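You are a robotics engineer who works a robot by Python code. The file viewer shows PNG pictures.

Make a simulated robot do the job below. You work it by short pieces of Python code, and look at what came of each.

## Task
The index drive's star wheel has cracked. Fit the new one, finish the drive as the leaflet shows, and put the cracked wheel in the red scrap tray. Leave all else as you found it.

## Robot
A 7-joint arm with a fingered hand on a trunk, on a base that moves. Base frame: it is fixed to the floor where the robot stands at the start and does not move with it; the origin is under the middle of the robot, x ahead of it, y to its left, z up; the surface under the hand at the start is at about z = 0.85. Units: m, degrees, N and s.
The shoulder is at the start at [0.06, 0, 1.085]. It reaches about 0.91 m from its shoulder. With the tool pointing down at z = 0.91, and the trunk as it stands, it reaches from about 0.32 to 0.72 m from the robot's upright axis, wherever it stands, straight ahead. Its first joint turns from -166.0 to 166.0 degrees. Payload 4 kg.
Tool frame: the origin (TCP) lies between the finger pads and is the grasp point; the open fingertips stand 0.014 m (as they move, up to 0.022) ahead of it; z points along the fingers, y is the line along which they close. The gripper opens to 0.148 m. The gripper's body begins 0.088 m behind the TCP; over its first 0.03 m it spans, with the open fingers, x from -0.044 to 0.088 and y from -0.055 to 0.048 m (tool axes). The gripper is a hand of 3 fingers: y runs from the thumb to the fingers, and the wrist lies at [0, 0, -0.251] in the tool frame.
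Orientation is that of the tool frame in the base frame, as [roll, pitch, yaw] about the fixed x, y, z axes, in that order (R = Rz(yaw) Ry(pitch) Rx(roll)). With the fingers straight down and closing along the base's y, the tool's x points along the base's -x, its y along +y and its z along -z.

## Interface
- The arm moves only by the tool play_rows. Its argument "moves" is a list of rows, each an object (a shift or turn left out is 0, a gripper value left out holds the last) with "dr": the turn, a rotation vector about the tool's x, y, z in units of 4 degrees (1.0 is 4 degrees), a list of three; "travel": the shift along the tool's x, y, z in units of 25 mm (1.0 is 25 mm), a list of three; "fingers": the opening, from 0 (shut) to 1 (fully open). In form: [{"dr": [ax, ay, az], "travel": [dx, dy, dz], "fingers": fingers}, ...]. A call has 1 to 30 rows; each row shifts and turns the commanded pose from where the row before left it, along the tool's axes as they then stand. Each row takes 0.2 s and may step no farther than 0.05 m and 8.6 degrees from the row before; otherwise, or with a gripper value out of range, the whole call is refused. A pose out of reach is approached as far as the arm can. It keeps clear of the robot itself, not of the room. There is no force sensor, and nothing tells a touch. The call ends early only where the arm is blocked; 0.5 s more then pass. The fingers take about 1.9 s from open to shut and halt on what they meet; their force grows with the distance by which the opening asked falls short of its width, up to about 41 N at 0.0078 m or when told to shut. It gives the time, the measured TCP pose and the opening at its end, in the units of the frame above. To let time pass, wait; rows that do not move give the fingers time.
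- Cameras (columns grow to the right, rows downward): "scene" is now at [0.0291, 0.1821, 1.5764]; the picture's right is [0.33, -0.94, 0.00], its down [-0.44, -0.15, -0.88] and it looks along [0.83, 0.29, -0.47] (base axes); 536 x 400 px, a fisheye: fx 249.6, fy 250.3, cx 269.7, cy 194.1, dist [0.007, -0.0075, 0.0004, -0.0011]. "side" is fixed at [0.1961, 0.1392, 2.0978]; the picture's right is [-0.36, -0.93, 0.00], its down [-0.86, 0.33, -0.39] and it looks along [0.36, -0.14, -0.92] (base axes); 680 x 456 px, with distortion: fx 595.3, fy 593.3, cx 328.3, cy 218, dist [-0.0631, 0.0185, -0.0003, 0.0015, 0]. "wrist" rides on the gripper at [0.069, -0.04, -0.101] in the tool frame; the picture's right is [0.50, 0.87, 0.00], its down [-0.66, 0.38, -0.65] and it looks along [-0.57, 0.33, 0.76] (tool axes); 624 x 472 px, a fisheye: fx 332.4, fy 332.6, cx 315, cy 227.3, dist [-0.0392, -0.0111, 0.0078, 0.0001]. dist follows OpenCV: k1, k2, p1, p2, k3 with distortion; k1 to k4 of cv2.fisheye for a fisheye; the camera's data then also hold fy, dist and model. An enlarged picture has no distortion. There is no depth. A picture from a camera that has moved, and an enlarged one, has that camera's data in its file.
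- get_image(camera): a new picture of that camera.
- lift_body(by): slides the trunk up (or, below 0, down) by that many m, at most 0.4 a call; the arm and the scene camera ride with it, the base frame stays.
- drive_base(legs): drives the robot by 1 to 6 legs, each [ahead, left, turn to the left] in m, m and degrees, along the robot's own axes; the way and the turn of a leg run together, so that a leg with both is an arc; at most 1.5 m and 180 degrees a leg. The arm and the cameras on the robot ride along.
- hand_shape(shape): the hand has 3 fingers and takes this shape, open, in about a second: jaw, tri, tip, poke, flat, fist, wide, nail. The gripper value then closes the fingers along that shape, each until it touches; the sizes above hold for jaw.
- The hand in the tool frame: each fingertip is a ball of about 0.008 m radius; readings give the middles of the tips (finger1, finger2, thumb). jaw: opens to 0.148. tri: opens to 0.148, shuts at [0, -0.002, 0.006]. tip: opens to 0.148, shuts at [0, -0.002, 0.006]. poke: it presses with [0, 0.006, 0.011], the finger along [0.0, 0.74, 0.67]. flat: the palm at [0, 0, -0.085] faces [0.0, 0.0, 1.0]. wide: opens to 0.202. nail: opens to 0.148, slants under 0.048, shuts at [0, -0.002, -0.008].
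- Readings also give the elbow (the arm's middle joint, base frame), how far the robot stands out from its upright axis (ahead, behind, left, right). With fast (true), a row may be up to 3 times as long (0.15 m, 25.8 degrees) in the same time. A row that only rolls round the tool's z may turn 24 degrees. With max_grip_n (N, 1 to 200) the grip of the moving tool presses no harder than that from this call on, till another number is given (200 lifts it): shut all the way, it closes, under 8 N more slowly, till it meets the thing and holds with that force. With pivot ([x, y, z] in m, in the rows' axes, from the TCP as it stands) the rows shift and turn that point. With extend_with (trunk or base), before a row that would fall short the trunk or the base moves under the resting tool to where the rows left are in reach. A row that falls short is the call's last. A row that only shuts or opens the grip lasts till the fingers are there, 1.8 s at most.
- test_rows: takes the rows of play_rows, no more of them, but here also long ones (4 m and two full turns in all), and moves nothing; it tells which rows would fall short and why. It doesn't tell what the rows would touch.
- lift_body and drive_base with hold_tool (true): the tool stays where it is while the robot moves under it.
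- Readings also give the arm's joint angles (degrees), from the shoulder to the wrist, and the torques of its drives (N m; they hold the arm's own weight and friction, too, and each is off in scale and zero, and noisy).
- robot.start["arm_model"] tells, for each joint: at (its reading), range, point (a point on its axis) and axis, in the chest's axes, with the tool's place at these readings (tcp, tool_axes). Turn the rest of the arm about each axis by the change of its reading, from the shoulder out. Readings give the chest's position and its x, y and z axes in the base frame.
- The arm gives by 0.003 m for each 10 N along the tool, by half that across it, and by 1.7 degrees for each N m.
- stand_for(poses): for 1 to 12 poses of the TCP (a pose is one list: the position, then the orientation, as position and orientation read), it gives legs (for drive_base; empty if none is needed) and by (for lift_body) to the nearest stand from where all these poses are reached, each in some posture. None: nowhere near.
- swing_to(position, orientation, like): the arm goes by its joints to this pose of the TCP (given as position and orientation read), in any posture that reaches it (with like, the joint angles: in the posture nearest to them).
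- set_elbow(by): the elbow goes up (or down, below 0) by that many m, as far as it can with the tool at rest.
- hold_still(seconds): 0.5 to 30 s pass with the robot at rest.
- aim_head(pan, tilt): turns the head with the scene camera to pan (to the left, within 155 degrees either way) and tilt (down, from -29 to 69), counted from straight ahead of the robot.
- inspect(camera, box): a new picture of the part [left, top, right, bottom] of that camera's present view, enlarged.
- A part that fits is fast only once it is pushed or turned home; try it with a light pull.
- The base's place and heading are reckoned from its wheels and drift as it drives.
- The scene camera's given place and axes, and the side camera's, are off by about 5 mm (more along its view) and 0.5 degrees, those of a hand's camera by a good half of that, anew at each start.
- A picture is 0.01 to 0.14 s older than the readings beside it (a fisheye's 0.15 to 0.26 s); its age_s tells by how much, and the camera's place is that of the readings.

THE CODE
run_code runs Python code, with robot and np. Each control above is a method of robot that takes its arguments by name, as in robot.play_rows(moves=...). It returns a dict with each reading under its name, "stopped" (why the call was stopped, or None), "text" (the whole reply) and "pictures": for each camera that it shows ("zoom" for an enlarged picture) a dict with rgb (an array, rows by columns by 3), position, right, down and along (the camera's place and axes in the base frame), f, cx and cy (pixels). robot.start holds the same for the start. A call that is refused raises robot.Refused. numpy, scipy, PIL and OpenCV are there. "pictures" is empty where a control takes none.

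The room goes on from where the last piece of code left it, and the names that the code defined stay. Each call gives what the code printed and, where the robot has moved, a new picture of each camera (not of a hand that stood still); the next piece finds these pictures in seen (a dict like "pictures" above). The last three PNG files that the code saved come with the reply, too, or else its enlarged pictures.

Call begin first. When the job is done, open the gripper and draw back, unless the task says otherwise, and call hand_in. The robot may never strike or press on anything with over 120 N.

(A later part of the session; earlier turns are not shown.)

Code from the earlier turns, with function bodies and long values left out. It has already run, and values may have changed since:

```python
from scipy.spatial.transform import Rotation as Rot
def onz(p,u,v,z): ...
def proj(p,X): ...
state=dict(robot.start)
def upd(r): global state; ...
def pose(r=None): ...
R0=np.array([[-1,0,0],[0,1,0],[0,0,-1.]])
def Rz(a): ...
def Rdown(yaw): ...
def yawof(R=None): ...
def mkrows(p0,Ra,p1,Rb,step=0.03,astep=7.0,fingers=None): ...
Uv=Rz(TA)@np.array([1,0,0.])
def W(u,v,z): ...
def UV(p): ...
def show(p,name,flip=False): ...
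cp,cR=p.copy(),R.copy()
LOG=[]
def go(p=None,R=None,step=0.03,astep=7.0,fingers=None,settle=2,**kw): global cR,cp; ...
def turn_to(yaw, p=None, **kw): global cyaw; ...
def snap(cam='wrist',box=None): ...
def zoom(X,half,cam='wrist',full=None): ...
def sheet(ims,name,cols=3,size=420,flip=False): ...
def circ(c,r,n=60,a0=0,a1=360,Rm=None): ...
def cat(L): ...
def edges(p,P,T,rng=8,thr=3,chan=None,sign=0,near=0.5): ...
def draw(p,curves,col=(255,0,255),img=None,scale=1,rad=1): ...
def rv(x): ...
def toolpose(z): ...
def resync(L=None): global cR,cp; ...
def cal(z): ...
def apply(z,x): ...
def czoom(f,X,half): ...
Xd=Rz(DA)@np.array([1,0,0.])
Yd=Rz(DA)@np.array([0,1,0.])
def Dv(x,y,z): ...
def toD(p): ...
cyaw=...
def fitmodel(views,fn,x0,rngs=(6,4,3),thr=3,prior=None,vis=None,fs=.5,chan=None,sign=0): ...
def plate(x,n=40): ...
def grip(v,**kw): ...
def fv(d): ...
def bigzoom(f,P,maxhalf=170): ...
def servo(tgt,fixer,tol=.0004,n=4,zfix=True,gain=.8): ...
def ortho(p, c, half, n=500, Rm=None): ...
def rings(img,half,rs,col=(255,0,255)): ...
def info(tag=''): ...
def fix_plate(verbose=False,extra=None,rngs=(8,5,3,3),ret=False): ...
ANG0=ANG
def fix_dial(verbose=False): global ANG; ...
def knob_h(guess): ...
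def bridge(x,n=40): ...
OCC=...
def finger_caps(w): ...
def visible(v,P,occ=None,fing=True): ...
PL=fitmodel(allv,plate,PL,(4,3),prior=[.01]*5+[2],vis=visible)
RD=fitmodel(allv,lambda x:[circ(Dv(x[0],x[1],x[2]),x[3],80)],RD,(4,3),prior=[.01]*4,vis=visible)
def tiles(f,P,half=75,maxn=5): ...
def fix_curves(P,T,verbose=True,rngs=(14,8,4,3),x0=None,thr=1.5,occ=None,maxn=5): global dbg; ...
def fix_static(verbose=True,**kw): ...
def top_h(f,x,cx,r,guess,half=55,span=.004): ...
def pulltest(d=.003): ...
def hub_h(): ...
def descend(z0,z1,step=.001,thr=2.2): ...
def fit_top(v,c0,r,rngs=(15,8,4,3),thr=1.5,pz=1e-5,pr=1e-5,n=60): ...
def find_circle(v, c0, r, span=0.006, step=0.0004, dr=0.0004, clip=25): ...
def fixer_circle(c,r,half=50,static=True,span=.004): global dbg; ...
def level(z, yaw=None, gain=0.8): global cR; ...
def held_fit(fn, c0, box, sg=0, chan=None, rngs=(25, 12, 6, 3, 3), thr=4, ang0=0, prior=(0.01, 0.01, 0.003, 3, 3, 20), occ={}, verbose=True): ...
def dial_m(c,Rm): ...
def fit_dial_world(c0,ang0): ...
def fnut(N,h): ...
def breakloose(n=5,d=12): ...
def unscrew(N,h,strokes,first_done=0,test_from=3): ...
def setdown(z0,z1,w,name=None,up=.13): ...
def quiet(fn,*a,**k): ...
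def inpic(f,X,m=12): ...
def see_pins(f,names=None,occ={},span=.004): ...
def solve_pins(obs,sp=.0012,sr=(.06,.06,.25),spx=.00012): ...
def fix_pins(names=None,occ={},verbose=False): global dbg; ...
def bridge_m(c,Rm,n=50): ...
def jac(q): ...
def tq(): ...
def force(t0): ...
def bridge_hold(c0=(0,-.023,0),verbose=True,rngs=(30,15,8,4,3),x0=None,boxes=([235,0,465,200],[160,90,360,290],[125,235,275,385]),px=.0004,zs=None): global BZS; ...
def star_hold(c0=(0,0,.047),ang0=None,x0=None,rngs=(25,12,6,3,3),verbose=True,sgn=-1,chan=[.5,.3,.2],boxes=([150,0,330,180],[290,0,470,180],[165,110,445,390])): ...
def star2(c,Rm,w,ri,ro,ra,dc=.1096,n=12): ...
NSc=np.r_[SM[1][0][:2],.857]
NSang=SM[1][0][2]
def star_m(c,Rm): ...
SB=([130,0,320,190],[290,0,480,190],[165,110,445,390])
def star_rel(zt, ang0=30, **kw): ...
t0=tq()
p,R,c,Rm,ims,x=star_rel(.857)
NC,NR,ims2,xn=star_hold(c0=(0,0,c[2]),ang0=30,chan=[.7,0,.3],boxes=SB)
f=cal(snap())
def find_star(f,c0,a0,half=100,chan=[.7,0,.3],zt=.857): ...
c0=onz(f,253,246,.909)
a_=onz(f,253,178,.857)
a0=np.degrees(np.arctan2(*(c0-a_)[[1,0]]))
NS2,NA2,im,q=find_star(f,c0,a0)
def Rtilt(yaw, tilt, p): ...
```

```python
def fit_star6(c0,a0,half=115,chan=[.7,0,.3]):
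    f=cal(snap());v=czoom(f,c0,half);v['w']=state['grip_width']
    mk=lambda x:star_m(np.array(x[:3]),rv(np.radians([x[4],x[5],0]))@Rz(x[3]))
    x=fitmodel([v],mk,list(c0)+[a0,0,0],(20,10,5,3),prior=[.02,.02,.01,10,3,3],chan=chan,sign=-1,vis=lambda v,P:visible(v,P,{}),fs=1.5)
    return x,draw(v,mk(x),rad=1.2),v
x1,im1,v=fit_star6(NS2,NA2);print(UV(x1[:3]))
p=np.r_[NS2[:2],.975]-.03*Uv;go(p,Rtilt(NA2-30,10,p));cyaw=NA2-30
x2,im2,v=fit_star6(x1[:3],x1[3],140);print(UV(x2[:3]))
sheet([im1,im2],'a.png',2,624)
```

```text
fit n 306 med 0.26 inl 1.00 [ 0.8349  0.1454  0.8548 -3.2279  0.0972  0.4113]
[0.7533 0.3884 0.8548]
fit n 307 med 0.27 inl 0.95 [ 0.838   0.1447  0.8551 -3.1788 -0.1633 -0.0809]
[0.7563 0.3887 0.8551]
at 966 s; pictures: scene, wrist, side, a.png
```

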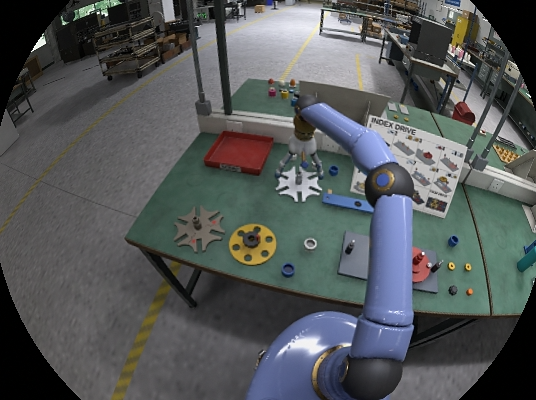

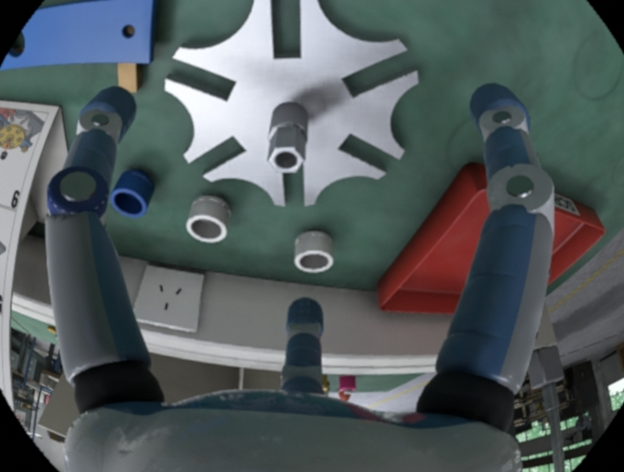

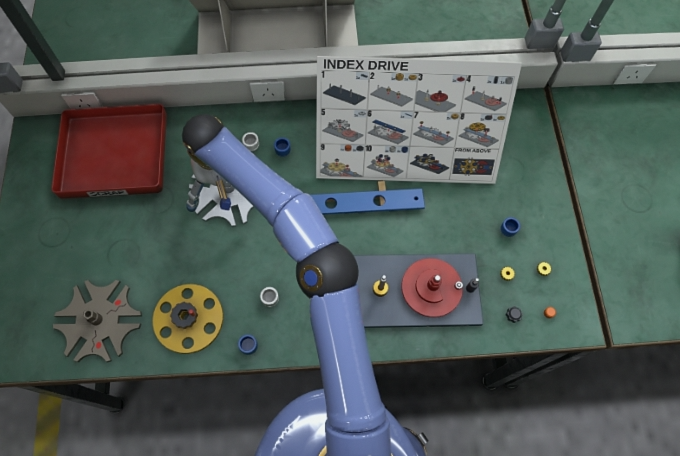

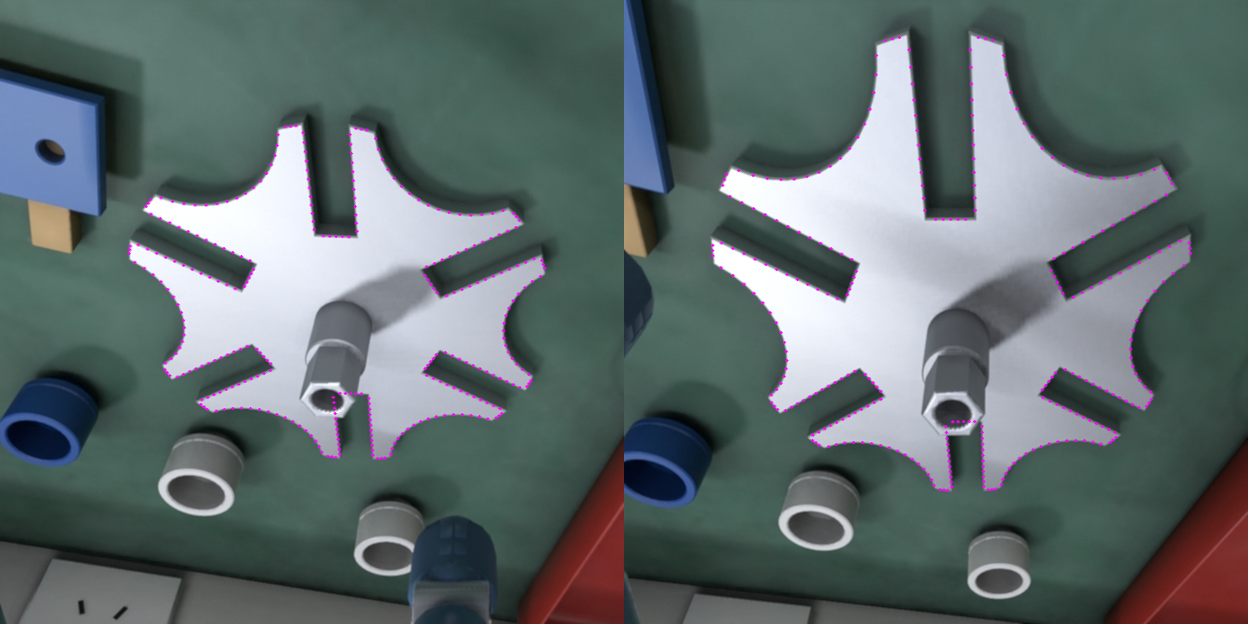

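```python
NS2=x2[:3].copy();NA2=x2[3];Rg=Rtilt(NA2-30,9,NS2)
def star_world(c0,a0,**kw):
    # wheel pose in the world by the in-hand fit; refuses if the outline is not found
    p,R=toolpose(snap());c_t=R.T@(c0-p);Rt=R.T@Rz(a0);M=Rt@(R0.T@Rz(30)).T;r_=np.degrees(Rot.from_matrix(M).as_rotvec())
    zs=[]
    for b in SB:
        z=cal(snap('wrist',b));z['w']=state['grip_width'];zs.append(z)
    mk=lambda x:star_m(np.array(x[:3]),rv(np.radians([x[4],x[5],0]))@Rz(x[3]))
    x=fitmodel(zs,mk,list(c0)+[a0,0,0],(30,15,6,3),prior=[.01,.01,.005,5,kw.get('pt',.3),kw.get('pt',.3)],chan=kw.get('chan',[.7,0,.3]),sign=-1,vis=lambda v,P:visible(v,P,{}),fs=1.5)
    P,T=cat(mk(x));n_=0
    for v in zs: n_+=(edges(v,P,T,3,3,chan=kw.get('chan',[.7,0,.3]),sign=-1)[2]&visible(v,P,{})).sum()
    global dbg;dbg=[draw(v,mk(x),rad=1.2) for v in zs]
    assert n_>90,'wheel not found (%d)'%n_
    return x,zs[0]['p'],zs[0]['R']
grip(fv(.052))
tg=lambda c,h:c+[0,0,h]-.006*Rg[:,2]
go(tg(NS2,.08),Rg,step=.01);cyaw=NA2-30
for h in (.08,.04,.04):
    x,p,R=star_world(NS2,NA2);NS2=x[:3];e=tg(NS2,h)-p;print(h,e*1000);go(cp+e*(1 if abs(e[2])>.01 else .8),step=.005)
x,p,R=star_world(NS2,NA2);print((tg(x[:3],.04)-p)*1000);sheet(dbg,'a.png',3,500);info()
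```

```text
fit n 217 med 0.58 inl 0.74 [ 0.8389  0.1463  0.857  -3.2419 -0.2652 -0.2173]
0.08 [ 0.3509 -1.1512  3.8254]
fit n 232 med 0.47 inl 0.73 [ 0.8386  0.1458  0.8572 -3.15   -0.0642 -0.03  ]
0.04 [ -1.2274   0.442  -39.8129]
fit n 178 med 0.71 inl 0.69 [ 0.8386  0.146   0.8569 -3.2762 -0.2008  0.0224]
0.04 [ 0.1361 -0.4564 -0.2332]
fit n 180 med 0.78 inl 0.73 [ 0.8385  0.1461  0.8573 -3.2303 -0.2012  0.0517]
[-0.0718 -0.5499  0.4236]
 lag [ 1.9  2.6 -1.2] dyaw 0.1 w 0.0518 tq [0.26, -31.53, 3.78, -5.5, 0.04, -0.18, -0.07] q7 -38.0
at 974 s; pictures: scene, wrist, side, a.png
```

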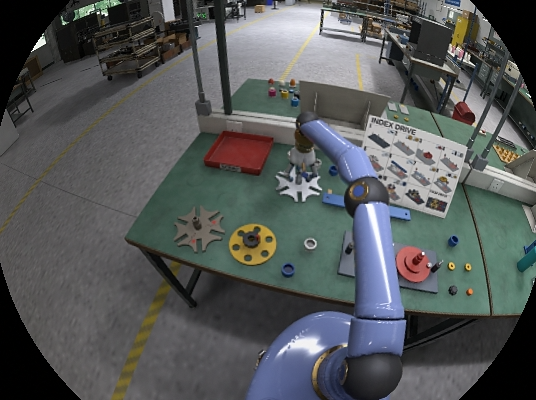

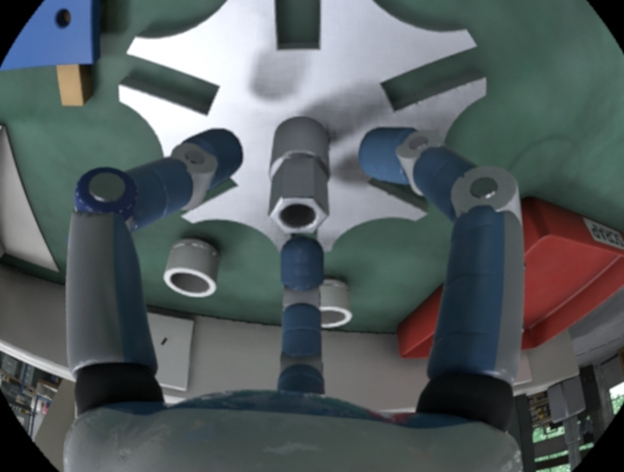

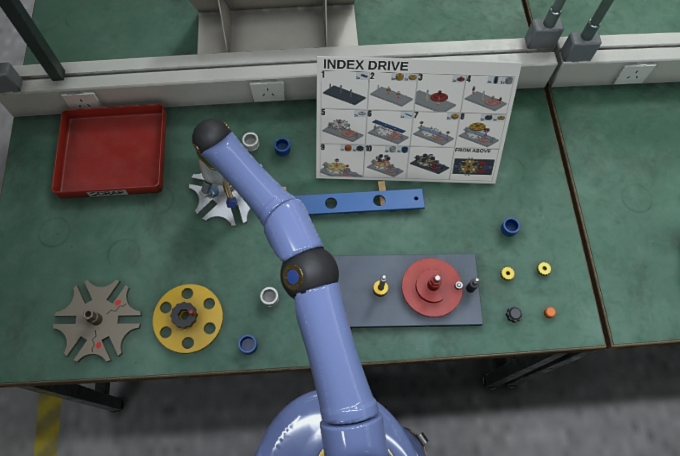

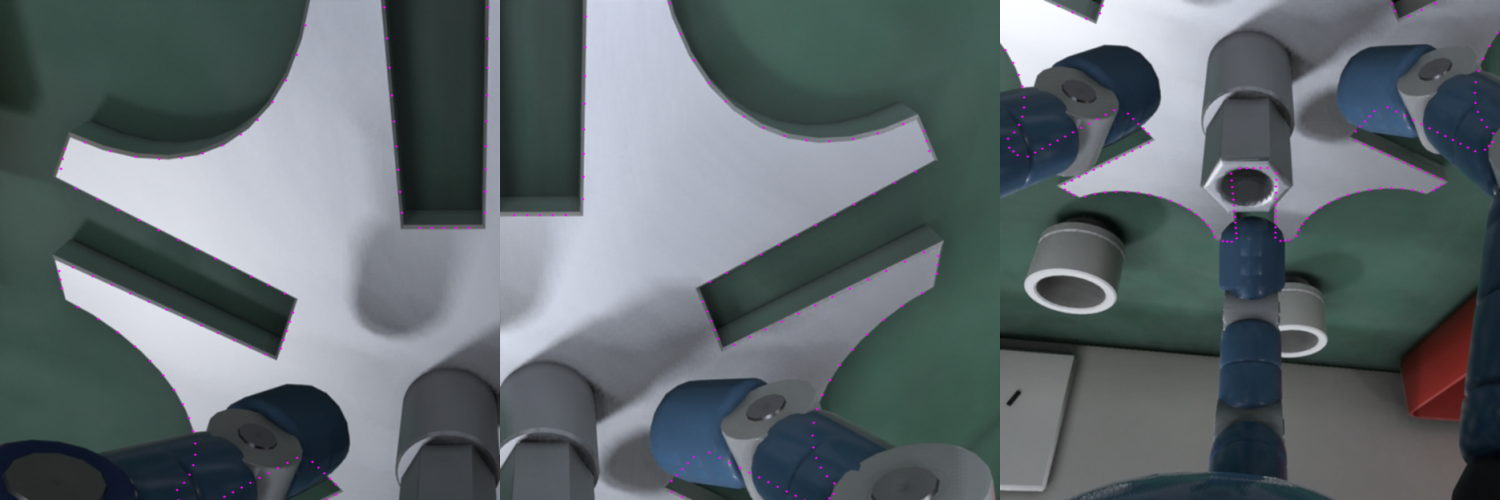

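```python
t0=tq();grip(0,max_grip_n=30);print(state['grip_width'],state['fingertips'],force(t0));assert state['grip_width']>.008
zg=cp[2];go(cp+[0,0,.03],step=.004);print(force(t0));a=snap()
x,p,R=star_world(NS2+[0,0,.03],NA2,pt=5)
go(np.r_[W(.655,.43,0)[:2],cp[2]],step=.012)
x,p,R=star_world(np.r_[W(.655,.43,0)[:2],x[2]],NA2,pt=5)
h=x[2]-.857;ok=descend(cp[2]-h+.006,cp[2]-h-.005,thr=3.2);print(ok)
```

```text
0.0151 [[0.0131, 0.009, 0.0058], [-0.0123, 0.0069, 0.0061], [0.0003, -0.016, 0.0057]] [ 0.74 -0.12 -1.1  -0.03]
[ 0.04 -0.12 -6.38  0.01]
fit n 159 med 0.68 inl 0.72 [ 0.839   0.1448  0.8889 -3.1372 -1.8176 -2.7628]
fit n 158 med 0.73 inl 0.71 [ 0.7574  0.2146  0.8882 -3.7174 -1.6522 -3.3643]
  z 0.9079 read 0.9067 dq2 0.90 dq4 -0.17
  z 0.9069 read 0.9068 dq2 0.77 dq4 0.14
  z 0.9059 read 0.9045 dq2 0.90 dq4 0.10
  z 0.9049 read 0.9040 dq2 1.34 dq4 -0.02
  z 0.9039 read 0.9041 dq2 0.71 dq4 0.32
  z 0.9029 read 0.9023 dq2 2.13 dq4 0.56
  z 0.9019 read 0.9023 dq2 1.79 dq4 0.87
  z 0.9009 read 0.9022 dq2 4.64 dq4 1.74
True
at 989 s; pictures: scene, wrist, side, 1284_zoom.png, 1285_zoom.png, 1286_zoom.png
```

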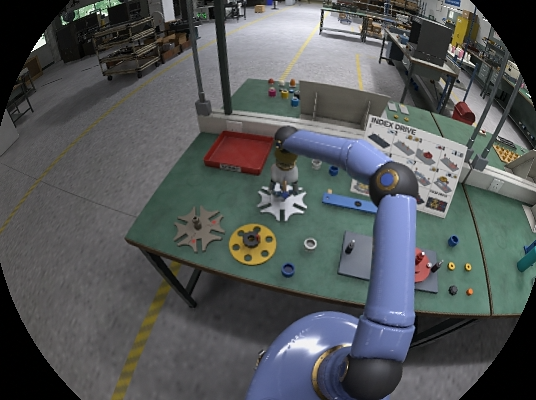

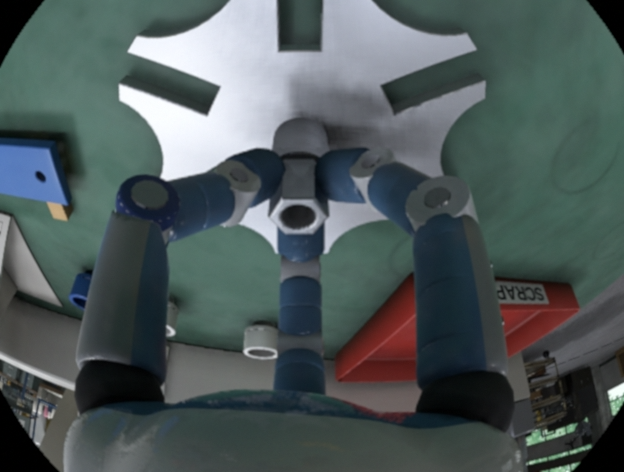

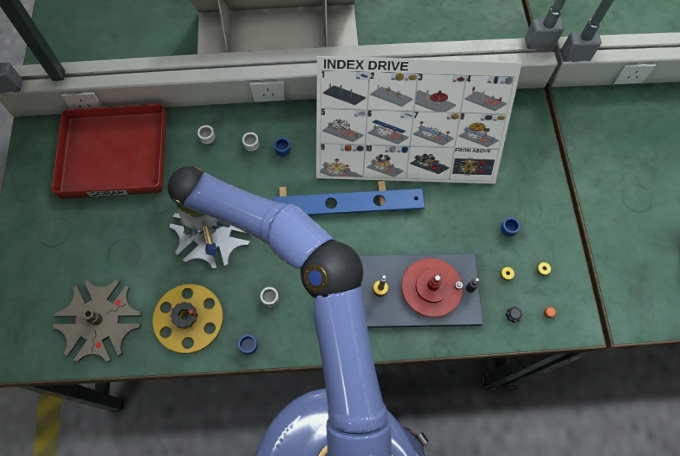

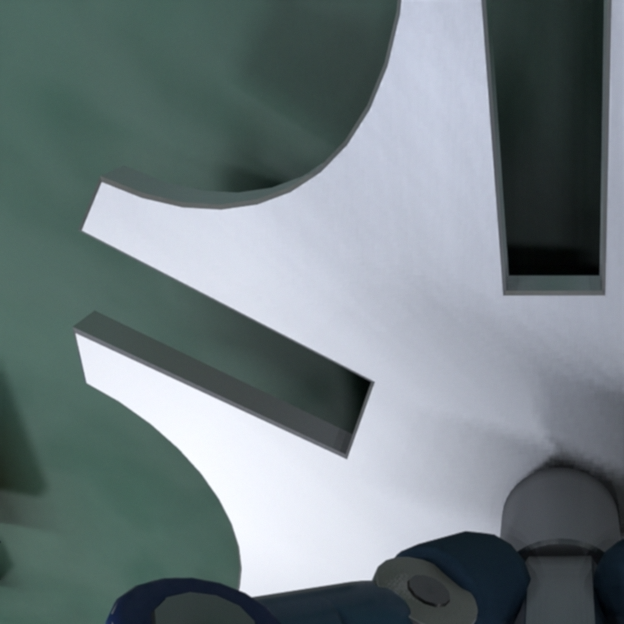

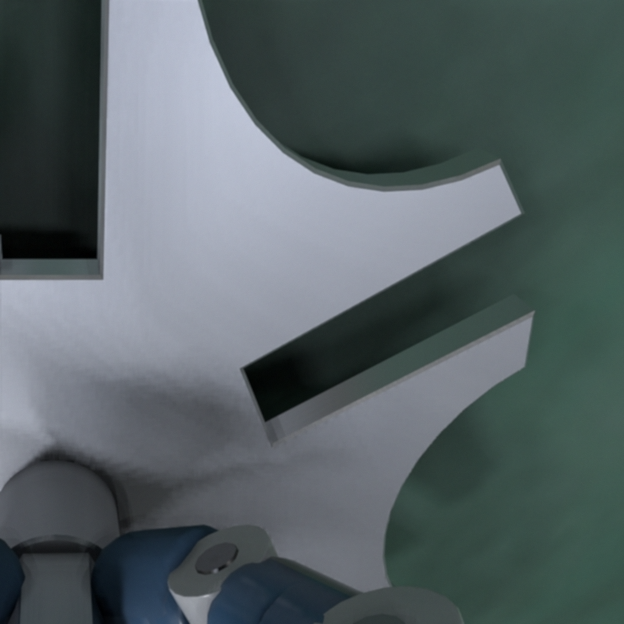

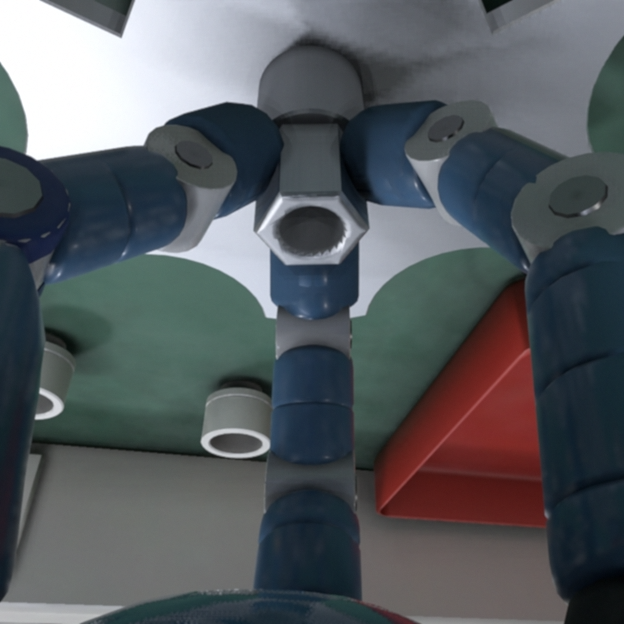

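```python
grip(fv(.055));go(cp+[0,0,.012],step=.004)
x,p,R=star_world(np.r_[x[:2],.857],x[3]);NS2=x[:3];NA2=x[3]
LOG.clear();go(np.r_[NS2[:2],.935],step=.008);Rg=Rdown(NA2-30);go(cp,Rg,astep=3);cyaw=NA2-30
for h in (.072,.04,.04):
    x,p,R=star_world(NS2,NA2);NS2=x[:3];e=tg(NS2,h)-p;print(h,e*1000,np.degrees(R[:2,2]));go(cp+e*(1 if abs(e[2])>.01 else .8),step=.005)
x,p,R=star_world(NS2,NA2,pt=5);print((tg(x[:3],.04)-p)*1000,yawof(R)-x[3]);t0=tq()
grip(0,max_grip_n=30);print(state['grip_width'],state['fingertips'],force(t0));assert state['grip_width']>.008
c,Rm,ims,xn0=star_hold(c0=(0,0,.046),ang0=30,chan=[.7,0,.3],boxes=SB)
go(cp+[0,0,.01],step=.002);print(force(t0));go(cp+[0,0,.03],step=.005)
NC,NR,ims2,xn=star_hold(c0=(0,0,.046),ang0=30,chan=[.7,0,.3],boxes=SB);sheet(ims+ims2,'a.png',3,480)
```

```text
fit n 172 med 0.56 inl 0.82 [ 0.7553  0.215   0.8576 -4.2284 -0.2377  0.0179]
fit n 227 med 0.34 inl 0.80 [ 0.754   0.2134  0.8569 -4.2046 -0.222   0.1101]
0.072 [-1.866  -2.3662  0.5552] [ 0.1574 -0.0355]
fit n 238 med 0.49 inl 0.73 [ 0.7551  0.2151  0.856  -4.1002 -0.1259  0.0016]
0.04 [ -0.5616   0.5579 -32.0106] [0.2646 0.0284]
fit n 217 med 0.74 inl 0.68 [ 0.7548  0.2149  0.8566 -4.1459 -0.4552  0.0591]
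0.04 [ 1.0957  0.1017 -1.1244] [ 0.2008 -0.0723]
fit n 211 med 0.83 inl 0.68 [ 0.7539  0.2148  0.8569 -4.16   -0.4338  0.048 ]
[-0.2594 -0.0428  0.344 ] -29.948886122701204
0.0154 [[0.0133, 0.008, 0.006], [-0.0119, 0.0067, 0.0063], [0.0005, -0.0149, 0.0052]] [ 0.64 -0.5  -3.06  0.  ]
star n 182 med 0.48 c [ 0.26 -0.09 44.56] rx,ry,yaw [ 0.39  0.19 -0.09] sd [0.04 0.05 0.09 0.1  0.09 0.04]
[-0.17 -0.01 -6.72  0.01]
star n 168 med 0.48 c [ 0.27 -0.61 44.43] rx,ry,yaw [ 2.07  0.09 -0.45] sd [0.04 0.04 0.1  0.09 0.1  0.04]
at 1003 s; pictures: scene, wrist, side, a.png
```

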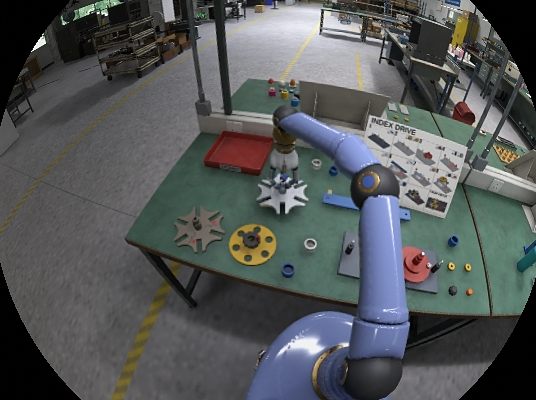

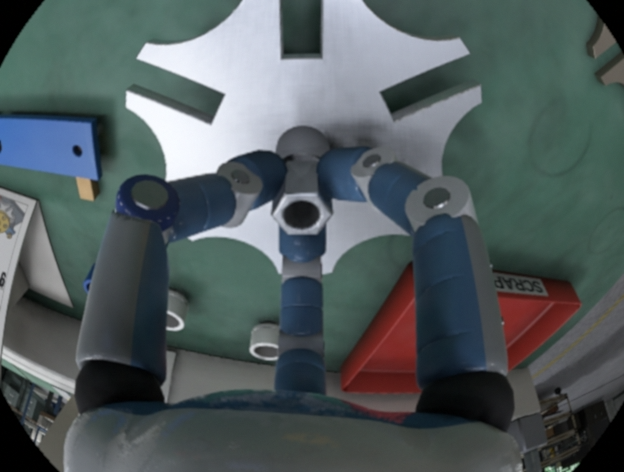

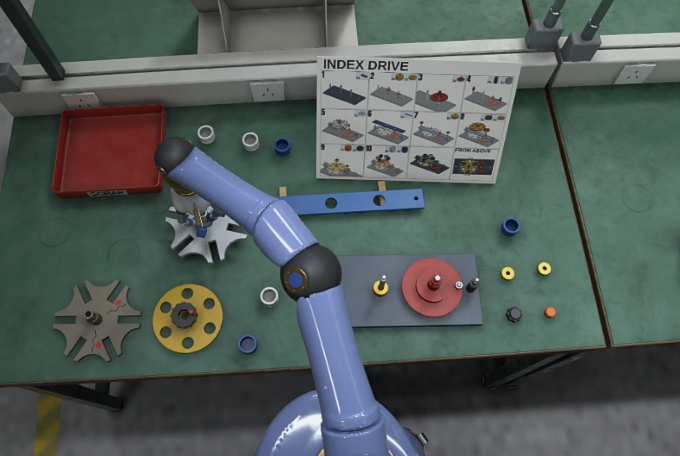

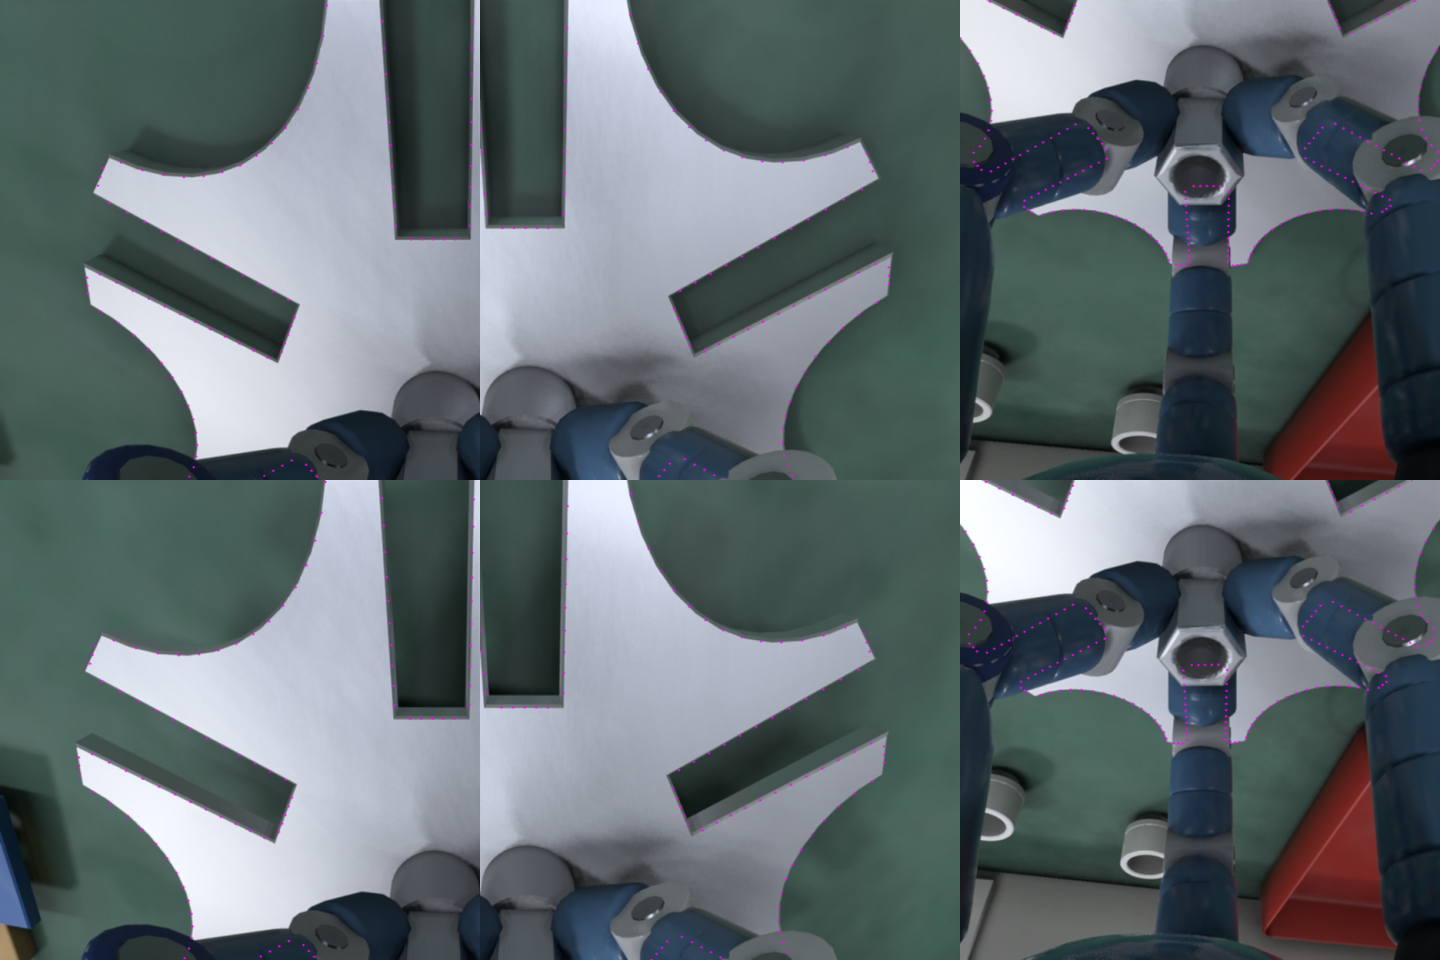

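```python
LOG.clear();go(W(.60,.41,1.0),step=.012);turn_to(-50.1,Dv(-.1,0,1.04),step=.02,astep=4);go(Dv(0,0,1.035),step=.015);go(Dv(0,0,1.025),step=.005);resync()
del OCC['star']
def wheel_occ(f,c,Rm):
    cw=toD(f['p']+f['R']@c);return {'w':('d',cw[0],cw[1],cw[2],.099),'w2':('d',cw[0],cw[1],cw[2]-.008,.099),'red':OCC['red']}
def hover_fix(names=('n2','sh','n1')):
    global xn
    c,Rm,ims,xn=star_hold(c0=(0,0,.046),ang0=30,chan=[.7,0,.3],boxes=SB,x0=xn,rngs=(20,10,5,3))
    f=cal(snap());occ=wheel_occ(f,c,Rm)
    P,T=cat(plate(PL,70)+[circ(Dv(*RD[:3]),RD[3],90)]);z,f2,x=fix_curves(P,T,occ=occ);d1=dbg
    cw=f2['p']+f2['R']@(c+Rm@[0,0,-.008]);Rw=f2['R']@Rm;print('\n bottom by plate',toD(cw)*1000,'tilt',np.degrees([Rw[:,2]@Xd,Rw[:,2]@Yd]),'ang %.2f'%(np.degrees(np.arctan2(Rw[1,0],Rw[0,0]))-ANG0))
    o=see_pins(f,names,occ);im=[a[3] for a in o.values()]
    if o:
        x3,r=solve_pins(o);f3=apply(f,x3);cw3=f3['p']+f3['R']@(c+Rm@[0,0,-.008]);R3=f3['R']@Rm;print(' by pins',list(o),r,toD(cw3)*1000,'ang %.2f'%(np.degrees(np.arctan2(R3[1,0],R3[0,0]))-ANG0))
    print(' by readings',toD(f['p']+f['R']@(c+Rm@[0,0,-.008]))*1000)
    return cw,Rw,f2,d1+im
cw,Rw,f2,ims=hover_fix();sheet(ims,'a.png',3,480)
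upd(robot.aim_head(pan=-15,tilt=50));show(zoom(Dv(0,0,.95),45,'scene'),'b.png')
```

```text
resync 4 [ 2.1673 -0.051  -0.4646] [0.1829 0.1397 0.107 ]
star n 183 med 0.38 c [ 0.27 -1.04 44.55] rx,ry,yaw [ 2.07  0.5  -0.78] sd [0.05 0.04 0.09 0.08 0.08 0.04]
  fix n 79 med 0.22 inl 0.97 
 bottom by plate [  1.181    0.0577 971.8295] tilt [-1.3115  1.5501] ang -0.57
 by pins ['n2'] [-0.007   0.0027] [  0.6423   0.1304 971.4104] ang -0.51
 by readings [  0.6292  -0.6519 971.3351]
at 1012 s; pictures: scene, wrist, side, a.png, b.png
```

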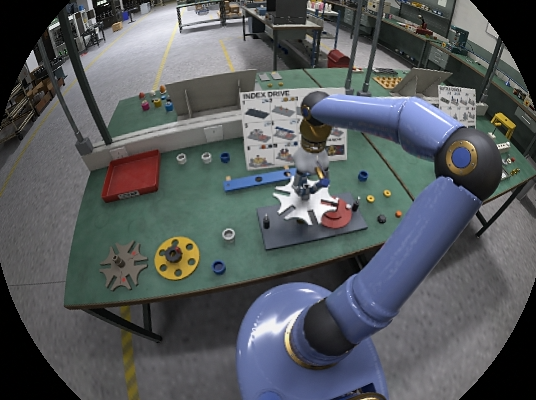

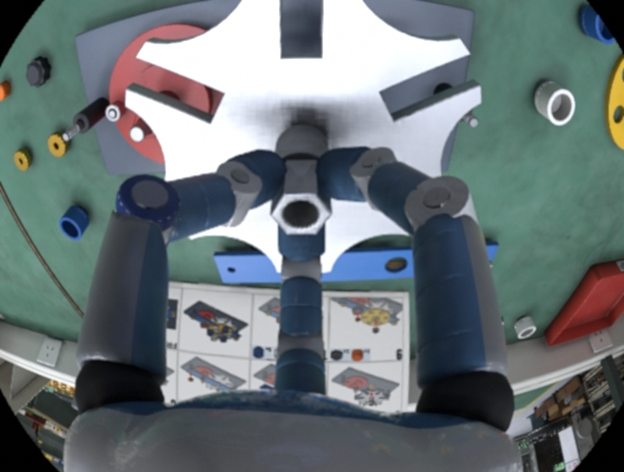

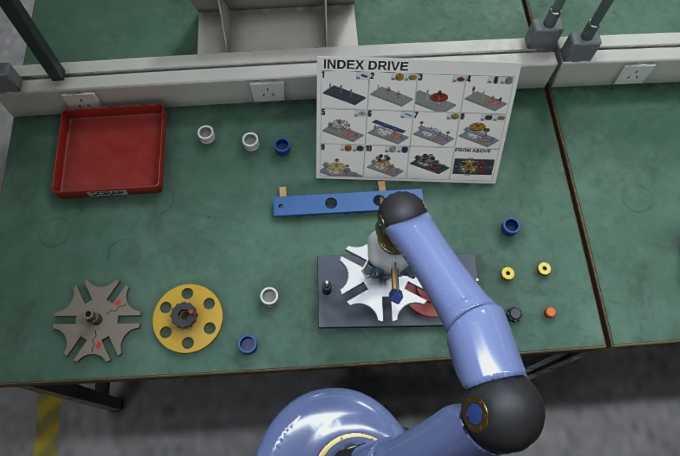

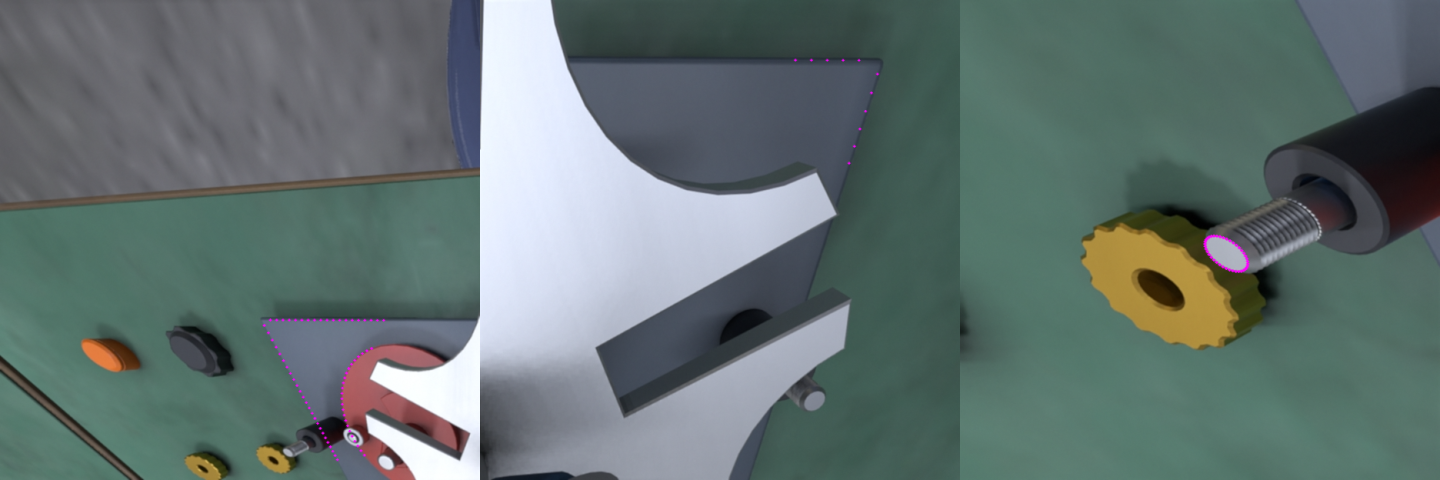

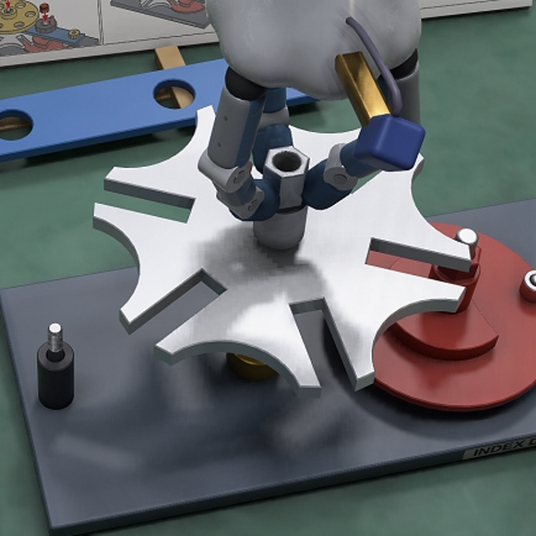

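```python
def correct(cw,Rw,ct,Rt,gp=.85,gr=.9,**kw):
    G=rv(Rot.from_matrix(Rt@Rw.T).as_rotvec()*gr);p0=pose()[0]
    d=(ct-cw)*gp+(G-np.eye(3))@(p0-cw)
    go(cp+d,G@cR,step=kw.get('step',.002),astep=1,settle=3)
def wheel_fix(names=('n2','sh','n1'),verbose=True):
    global xn,dbg
    c,Rm,ims,xn=star_hold(c0=(0,0,.046),ang0=30,chan=[.7,0,.3],boxes=SB,x0=xn,rngs=(20,10,5,3),verbose=False)
    f=cal(snap());o=see_pins(f,names,{},span=.003);x3,r=solve_pins(o);f3=apply(f,x3);dbg=[a[3] for a in o.values()]+ims
    cw=f3['p']+f3['R']@(c+Rm@[0,0,-.008]);Rw=f3['R']@Rm
    if verbose: print(' pins',list(o),r.round(2),'x',(x3[:3]*1000).round(1),np.degrees(x3[3:]).round(2),'| bottom',(toD(cw)*1000).round(2),'tilt',np.degrees([Rw[:,2]@Xd,Rw[:,2]@Yd]).round(2),'ang %.2f'%(np.degrees(np.arctan2(Rw[1,0],Rw[0,0]))-ANG0))
    return cw,Rw
for i in range(3):
    cw,Rw=wheel_fix();correct(cw,Rw,Dv(0,0,.966),Rz(ANG0))
cw,Rw=wheel_fix();sheet(dbg,'a.png',3,420)
```

```text
pins ['n1', 'n2'] [ 0.01  0.   -0.01 -0.  ] x [ 0.3 -0.3 -0.2] [-0.   -0.    0.18] | bottom [  0.81  -0.3  971.4 ] tilt [-1.47  1.61] ang -0.45
 pins ['n1', 'n2'] [ 0.01  0.02 -0.01 -0.01] x [-0.3 -0.5 -0.9] [ 0.   -0.    0.12] | bottom [  0.16   0.55 967.28] tilt [-0.45  0.19] ang -0.08
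 pins ['n1', 'n2'] [ 0.01 -0.   -0.    0.  ] x [-0.7  0.3 -0.1] [-0.    0.    0.15] | bottom [  0.28  -0.53 965.6 ] tilt [-0.08  0.06] ang 0.91
 pins ['n1', 'n2'] [ 0.01  0.02 -0.01 -0.01] x [-0.6 -1.  -0.6] [-0.01  0.    0.17] | bottom [  0.73  -0.03 966.11] tilt [-0.01  0.09] ang 0.50
at 1016 s; pictures: scene, wrist, side, a.png
```

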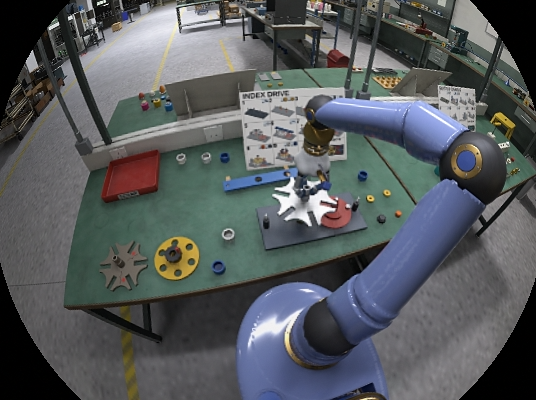

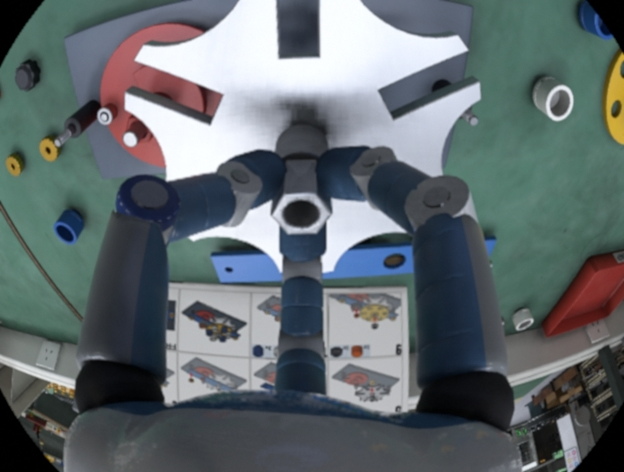

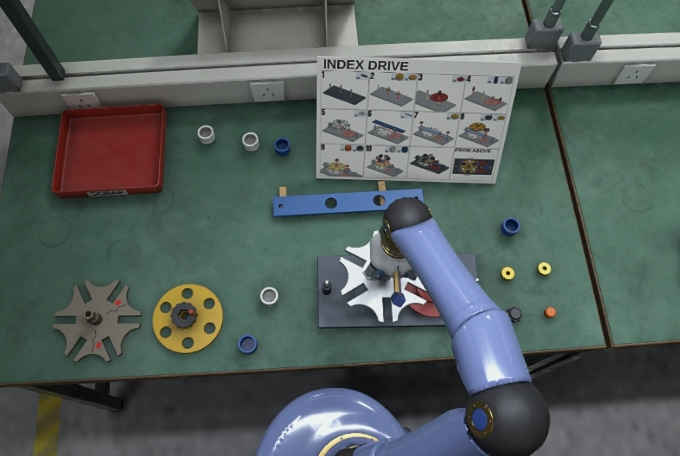

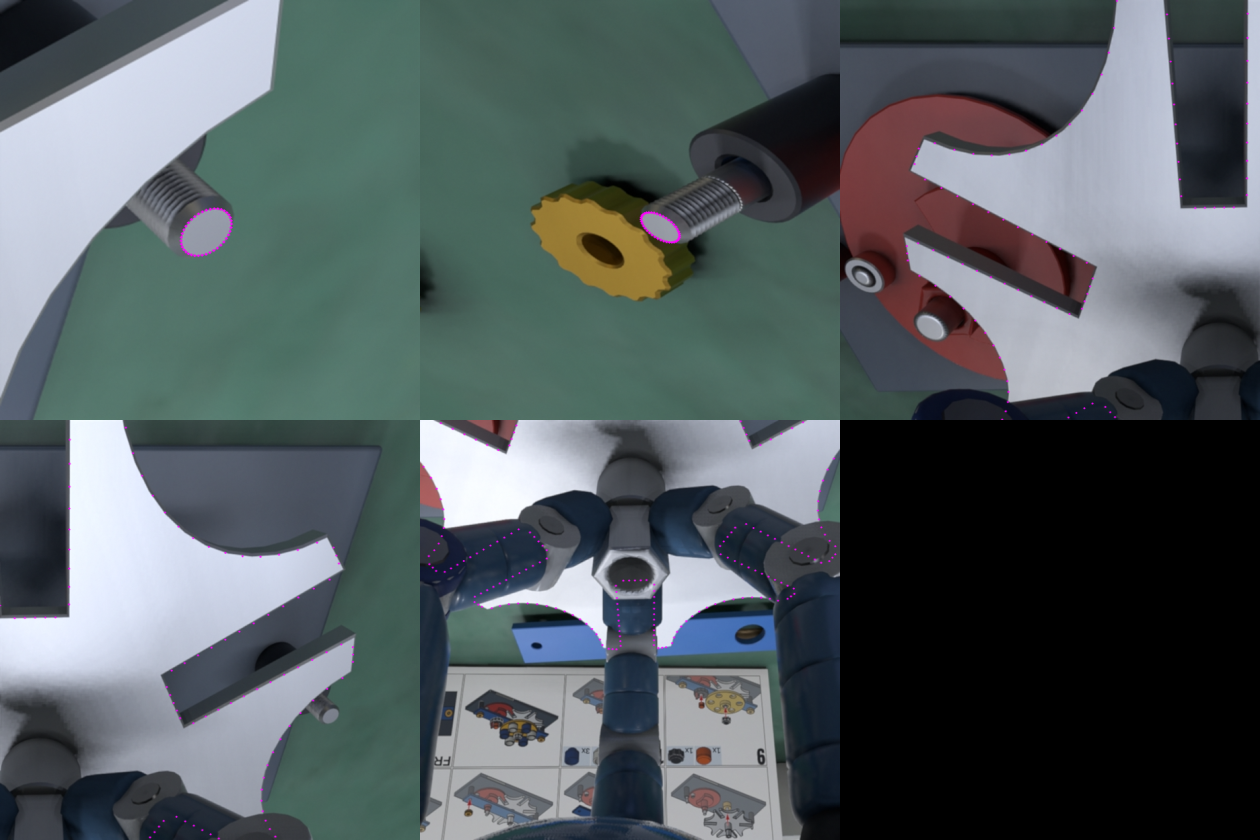

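```python
import inspect as _i
info('now');print(cp,cyaw,toD(cp))
cw,Rw=wheel_fix()
sheet(dbg,'a.png',3,400)
show(snap('wrist'),'b.png')
show(zoom(Dv(0.04,0,.91),90,'scene'),'c.png')
```

```text
now lag [-0.8 -0.5  0.6] dyaw 0.3 w 0.0158 tq [0.07, -12.09, 4.7, -8.6, 0.12, 0.01, -0.08] q7 -40.4
[ 0.4854 -0.0872  1.0192] -50.1 [-0.0001  0.0007  1.0192]
 pins ['n1', 'n2'] [ 0.01  0.02 -0.01 -0.01] x [-0.6 -1.  -0.6] [-0.01  0.    0.17] | bottom [  0.73  -0.03 966.11] tilt [-0.01  0.1 ] ang 0.50
at 1016 s; pictures: a.png, b.png, c.png
```

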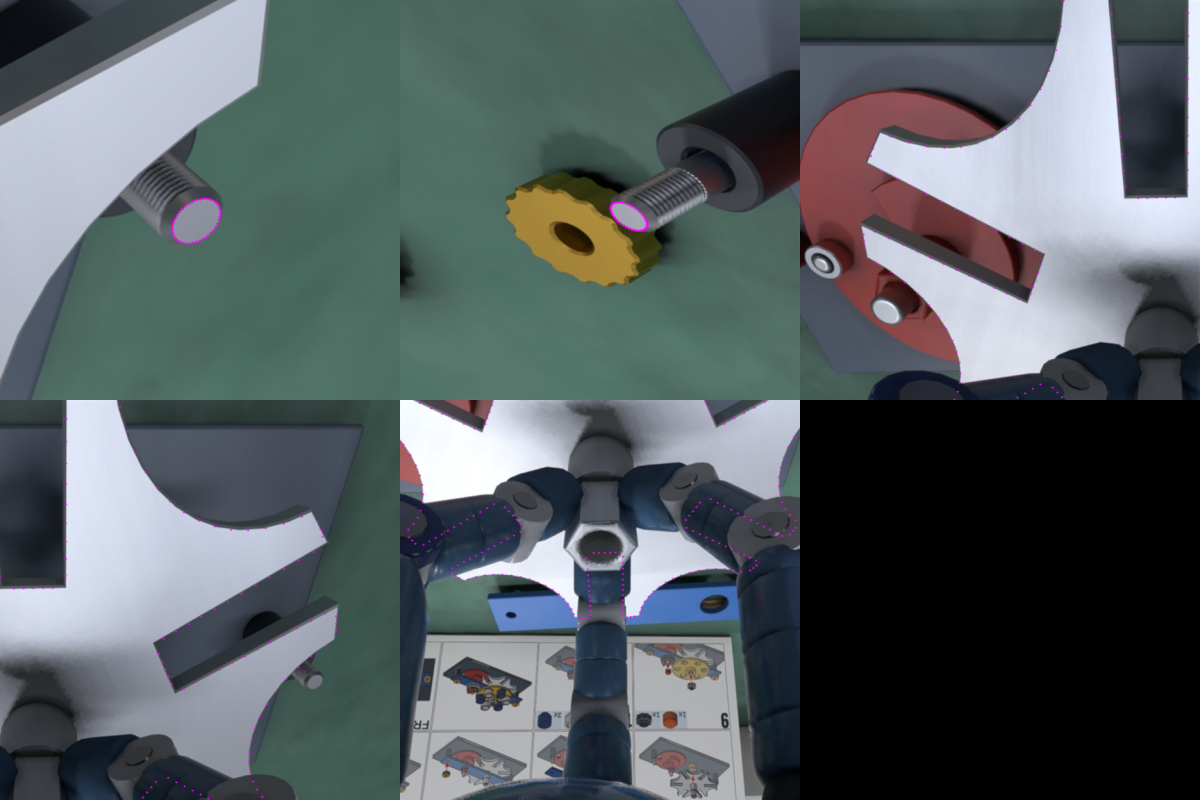

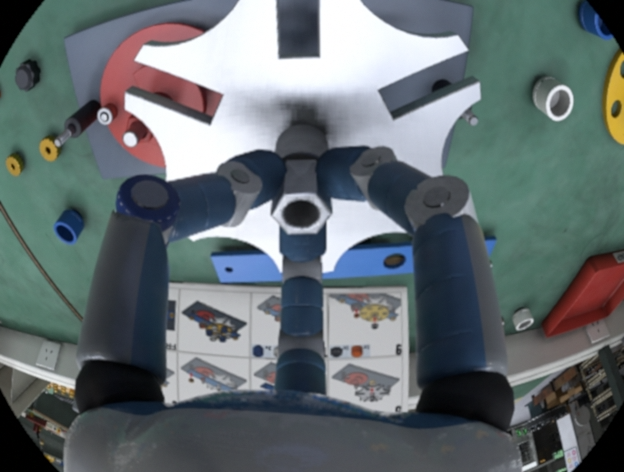

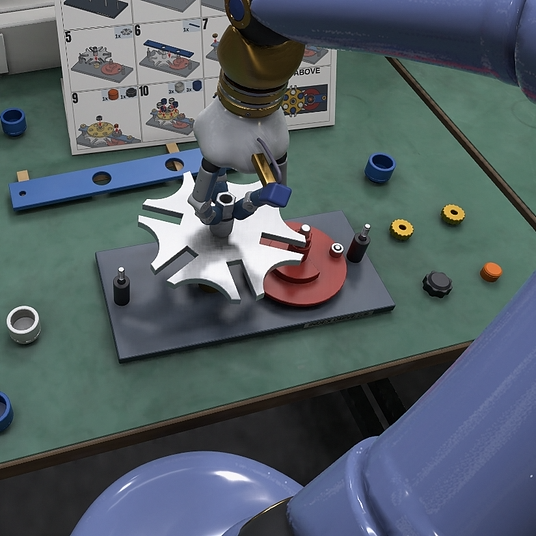

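```python
correct(cw,Rw,Dv(0,0,.963),Rz(ANG0+.1))
cw,Rw=wheel_fix()
def lower(d,step=.002,thr=4,tag=''):
    t0=tq();z1=cp[2]-d
    while cp[2]>z1+1e-5:
        go(cp-[0,0,min(step,cp[2]-z1)],settle=2);F=force(t0)
        print(tag,'z %.4f read %.4f'%(cp[2],state['position'][2]),F)
        if F[2]>thr: print('contact');return False
    return True
go(cp-[0,0,.002],step=.002)
ok=lower(.014)
cw,Rw=wheel_fix();sheet(dbg,'a.png',3,400)
```

```text
pins ['n1', 'n2'] [ 0.01  0.01 -0.01  0.  ] x [ 0.1 -0.7 -0.1] [-0.01  0.    0.12] | bottom [ -0.29   0.31 964.51] tilt [ 0.13 -0.58] ang -0.28
 z 1.0126 read 1.0135 [ 0.12  0.04  0.01 -0.03]
 z 1.0106 read 1.0116 [ 0.04 -0.07  0.07 -0.02]
 z 1.0086 read 1.0091 [ 0.01 -0.07  0.11 -0.02]
 z 1.0066 read 1.0072 [ 0.05 -0.34  0.89  0.01]
 z 1.0046 read 1.0054 [ 0.05 -0.15  0.21 -0.01]
 z 1.0026 read 1.0026 [-0.06  0.14 -0.41 -0.01]
 z 1.0006 read 1.0009 [ 0.04 -0.14  0.25 -0.01]
 pins ['n2'] [-0.01  0.  ] x [ 0.6 -0.2  0.1] [-0.   -0.    0.09] | bottom [  0.92   1.35 948.19] tilt [ 0.23 -0.54] ang -0.83
at 1022 s; pictures: scene, wrist, side, a.png
```

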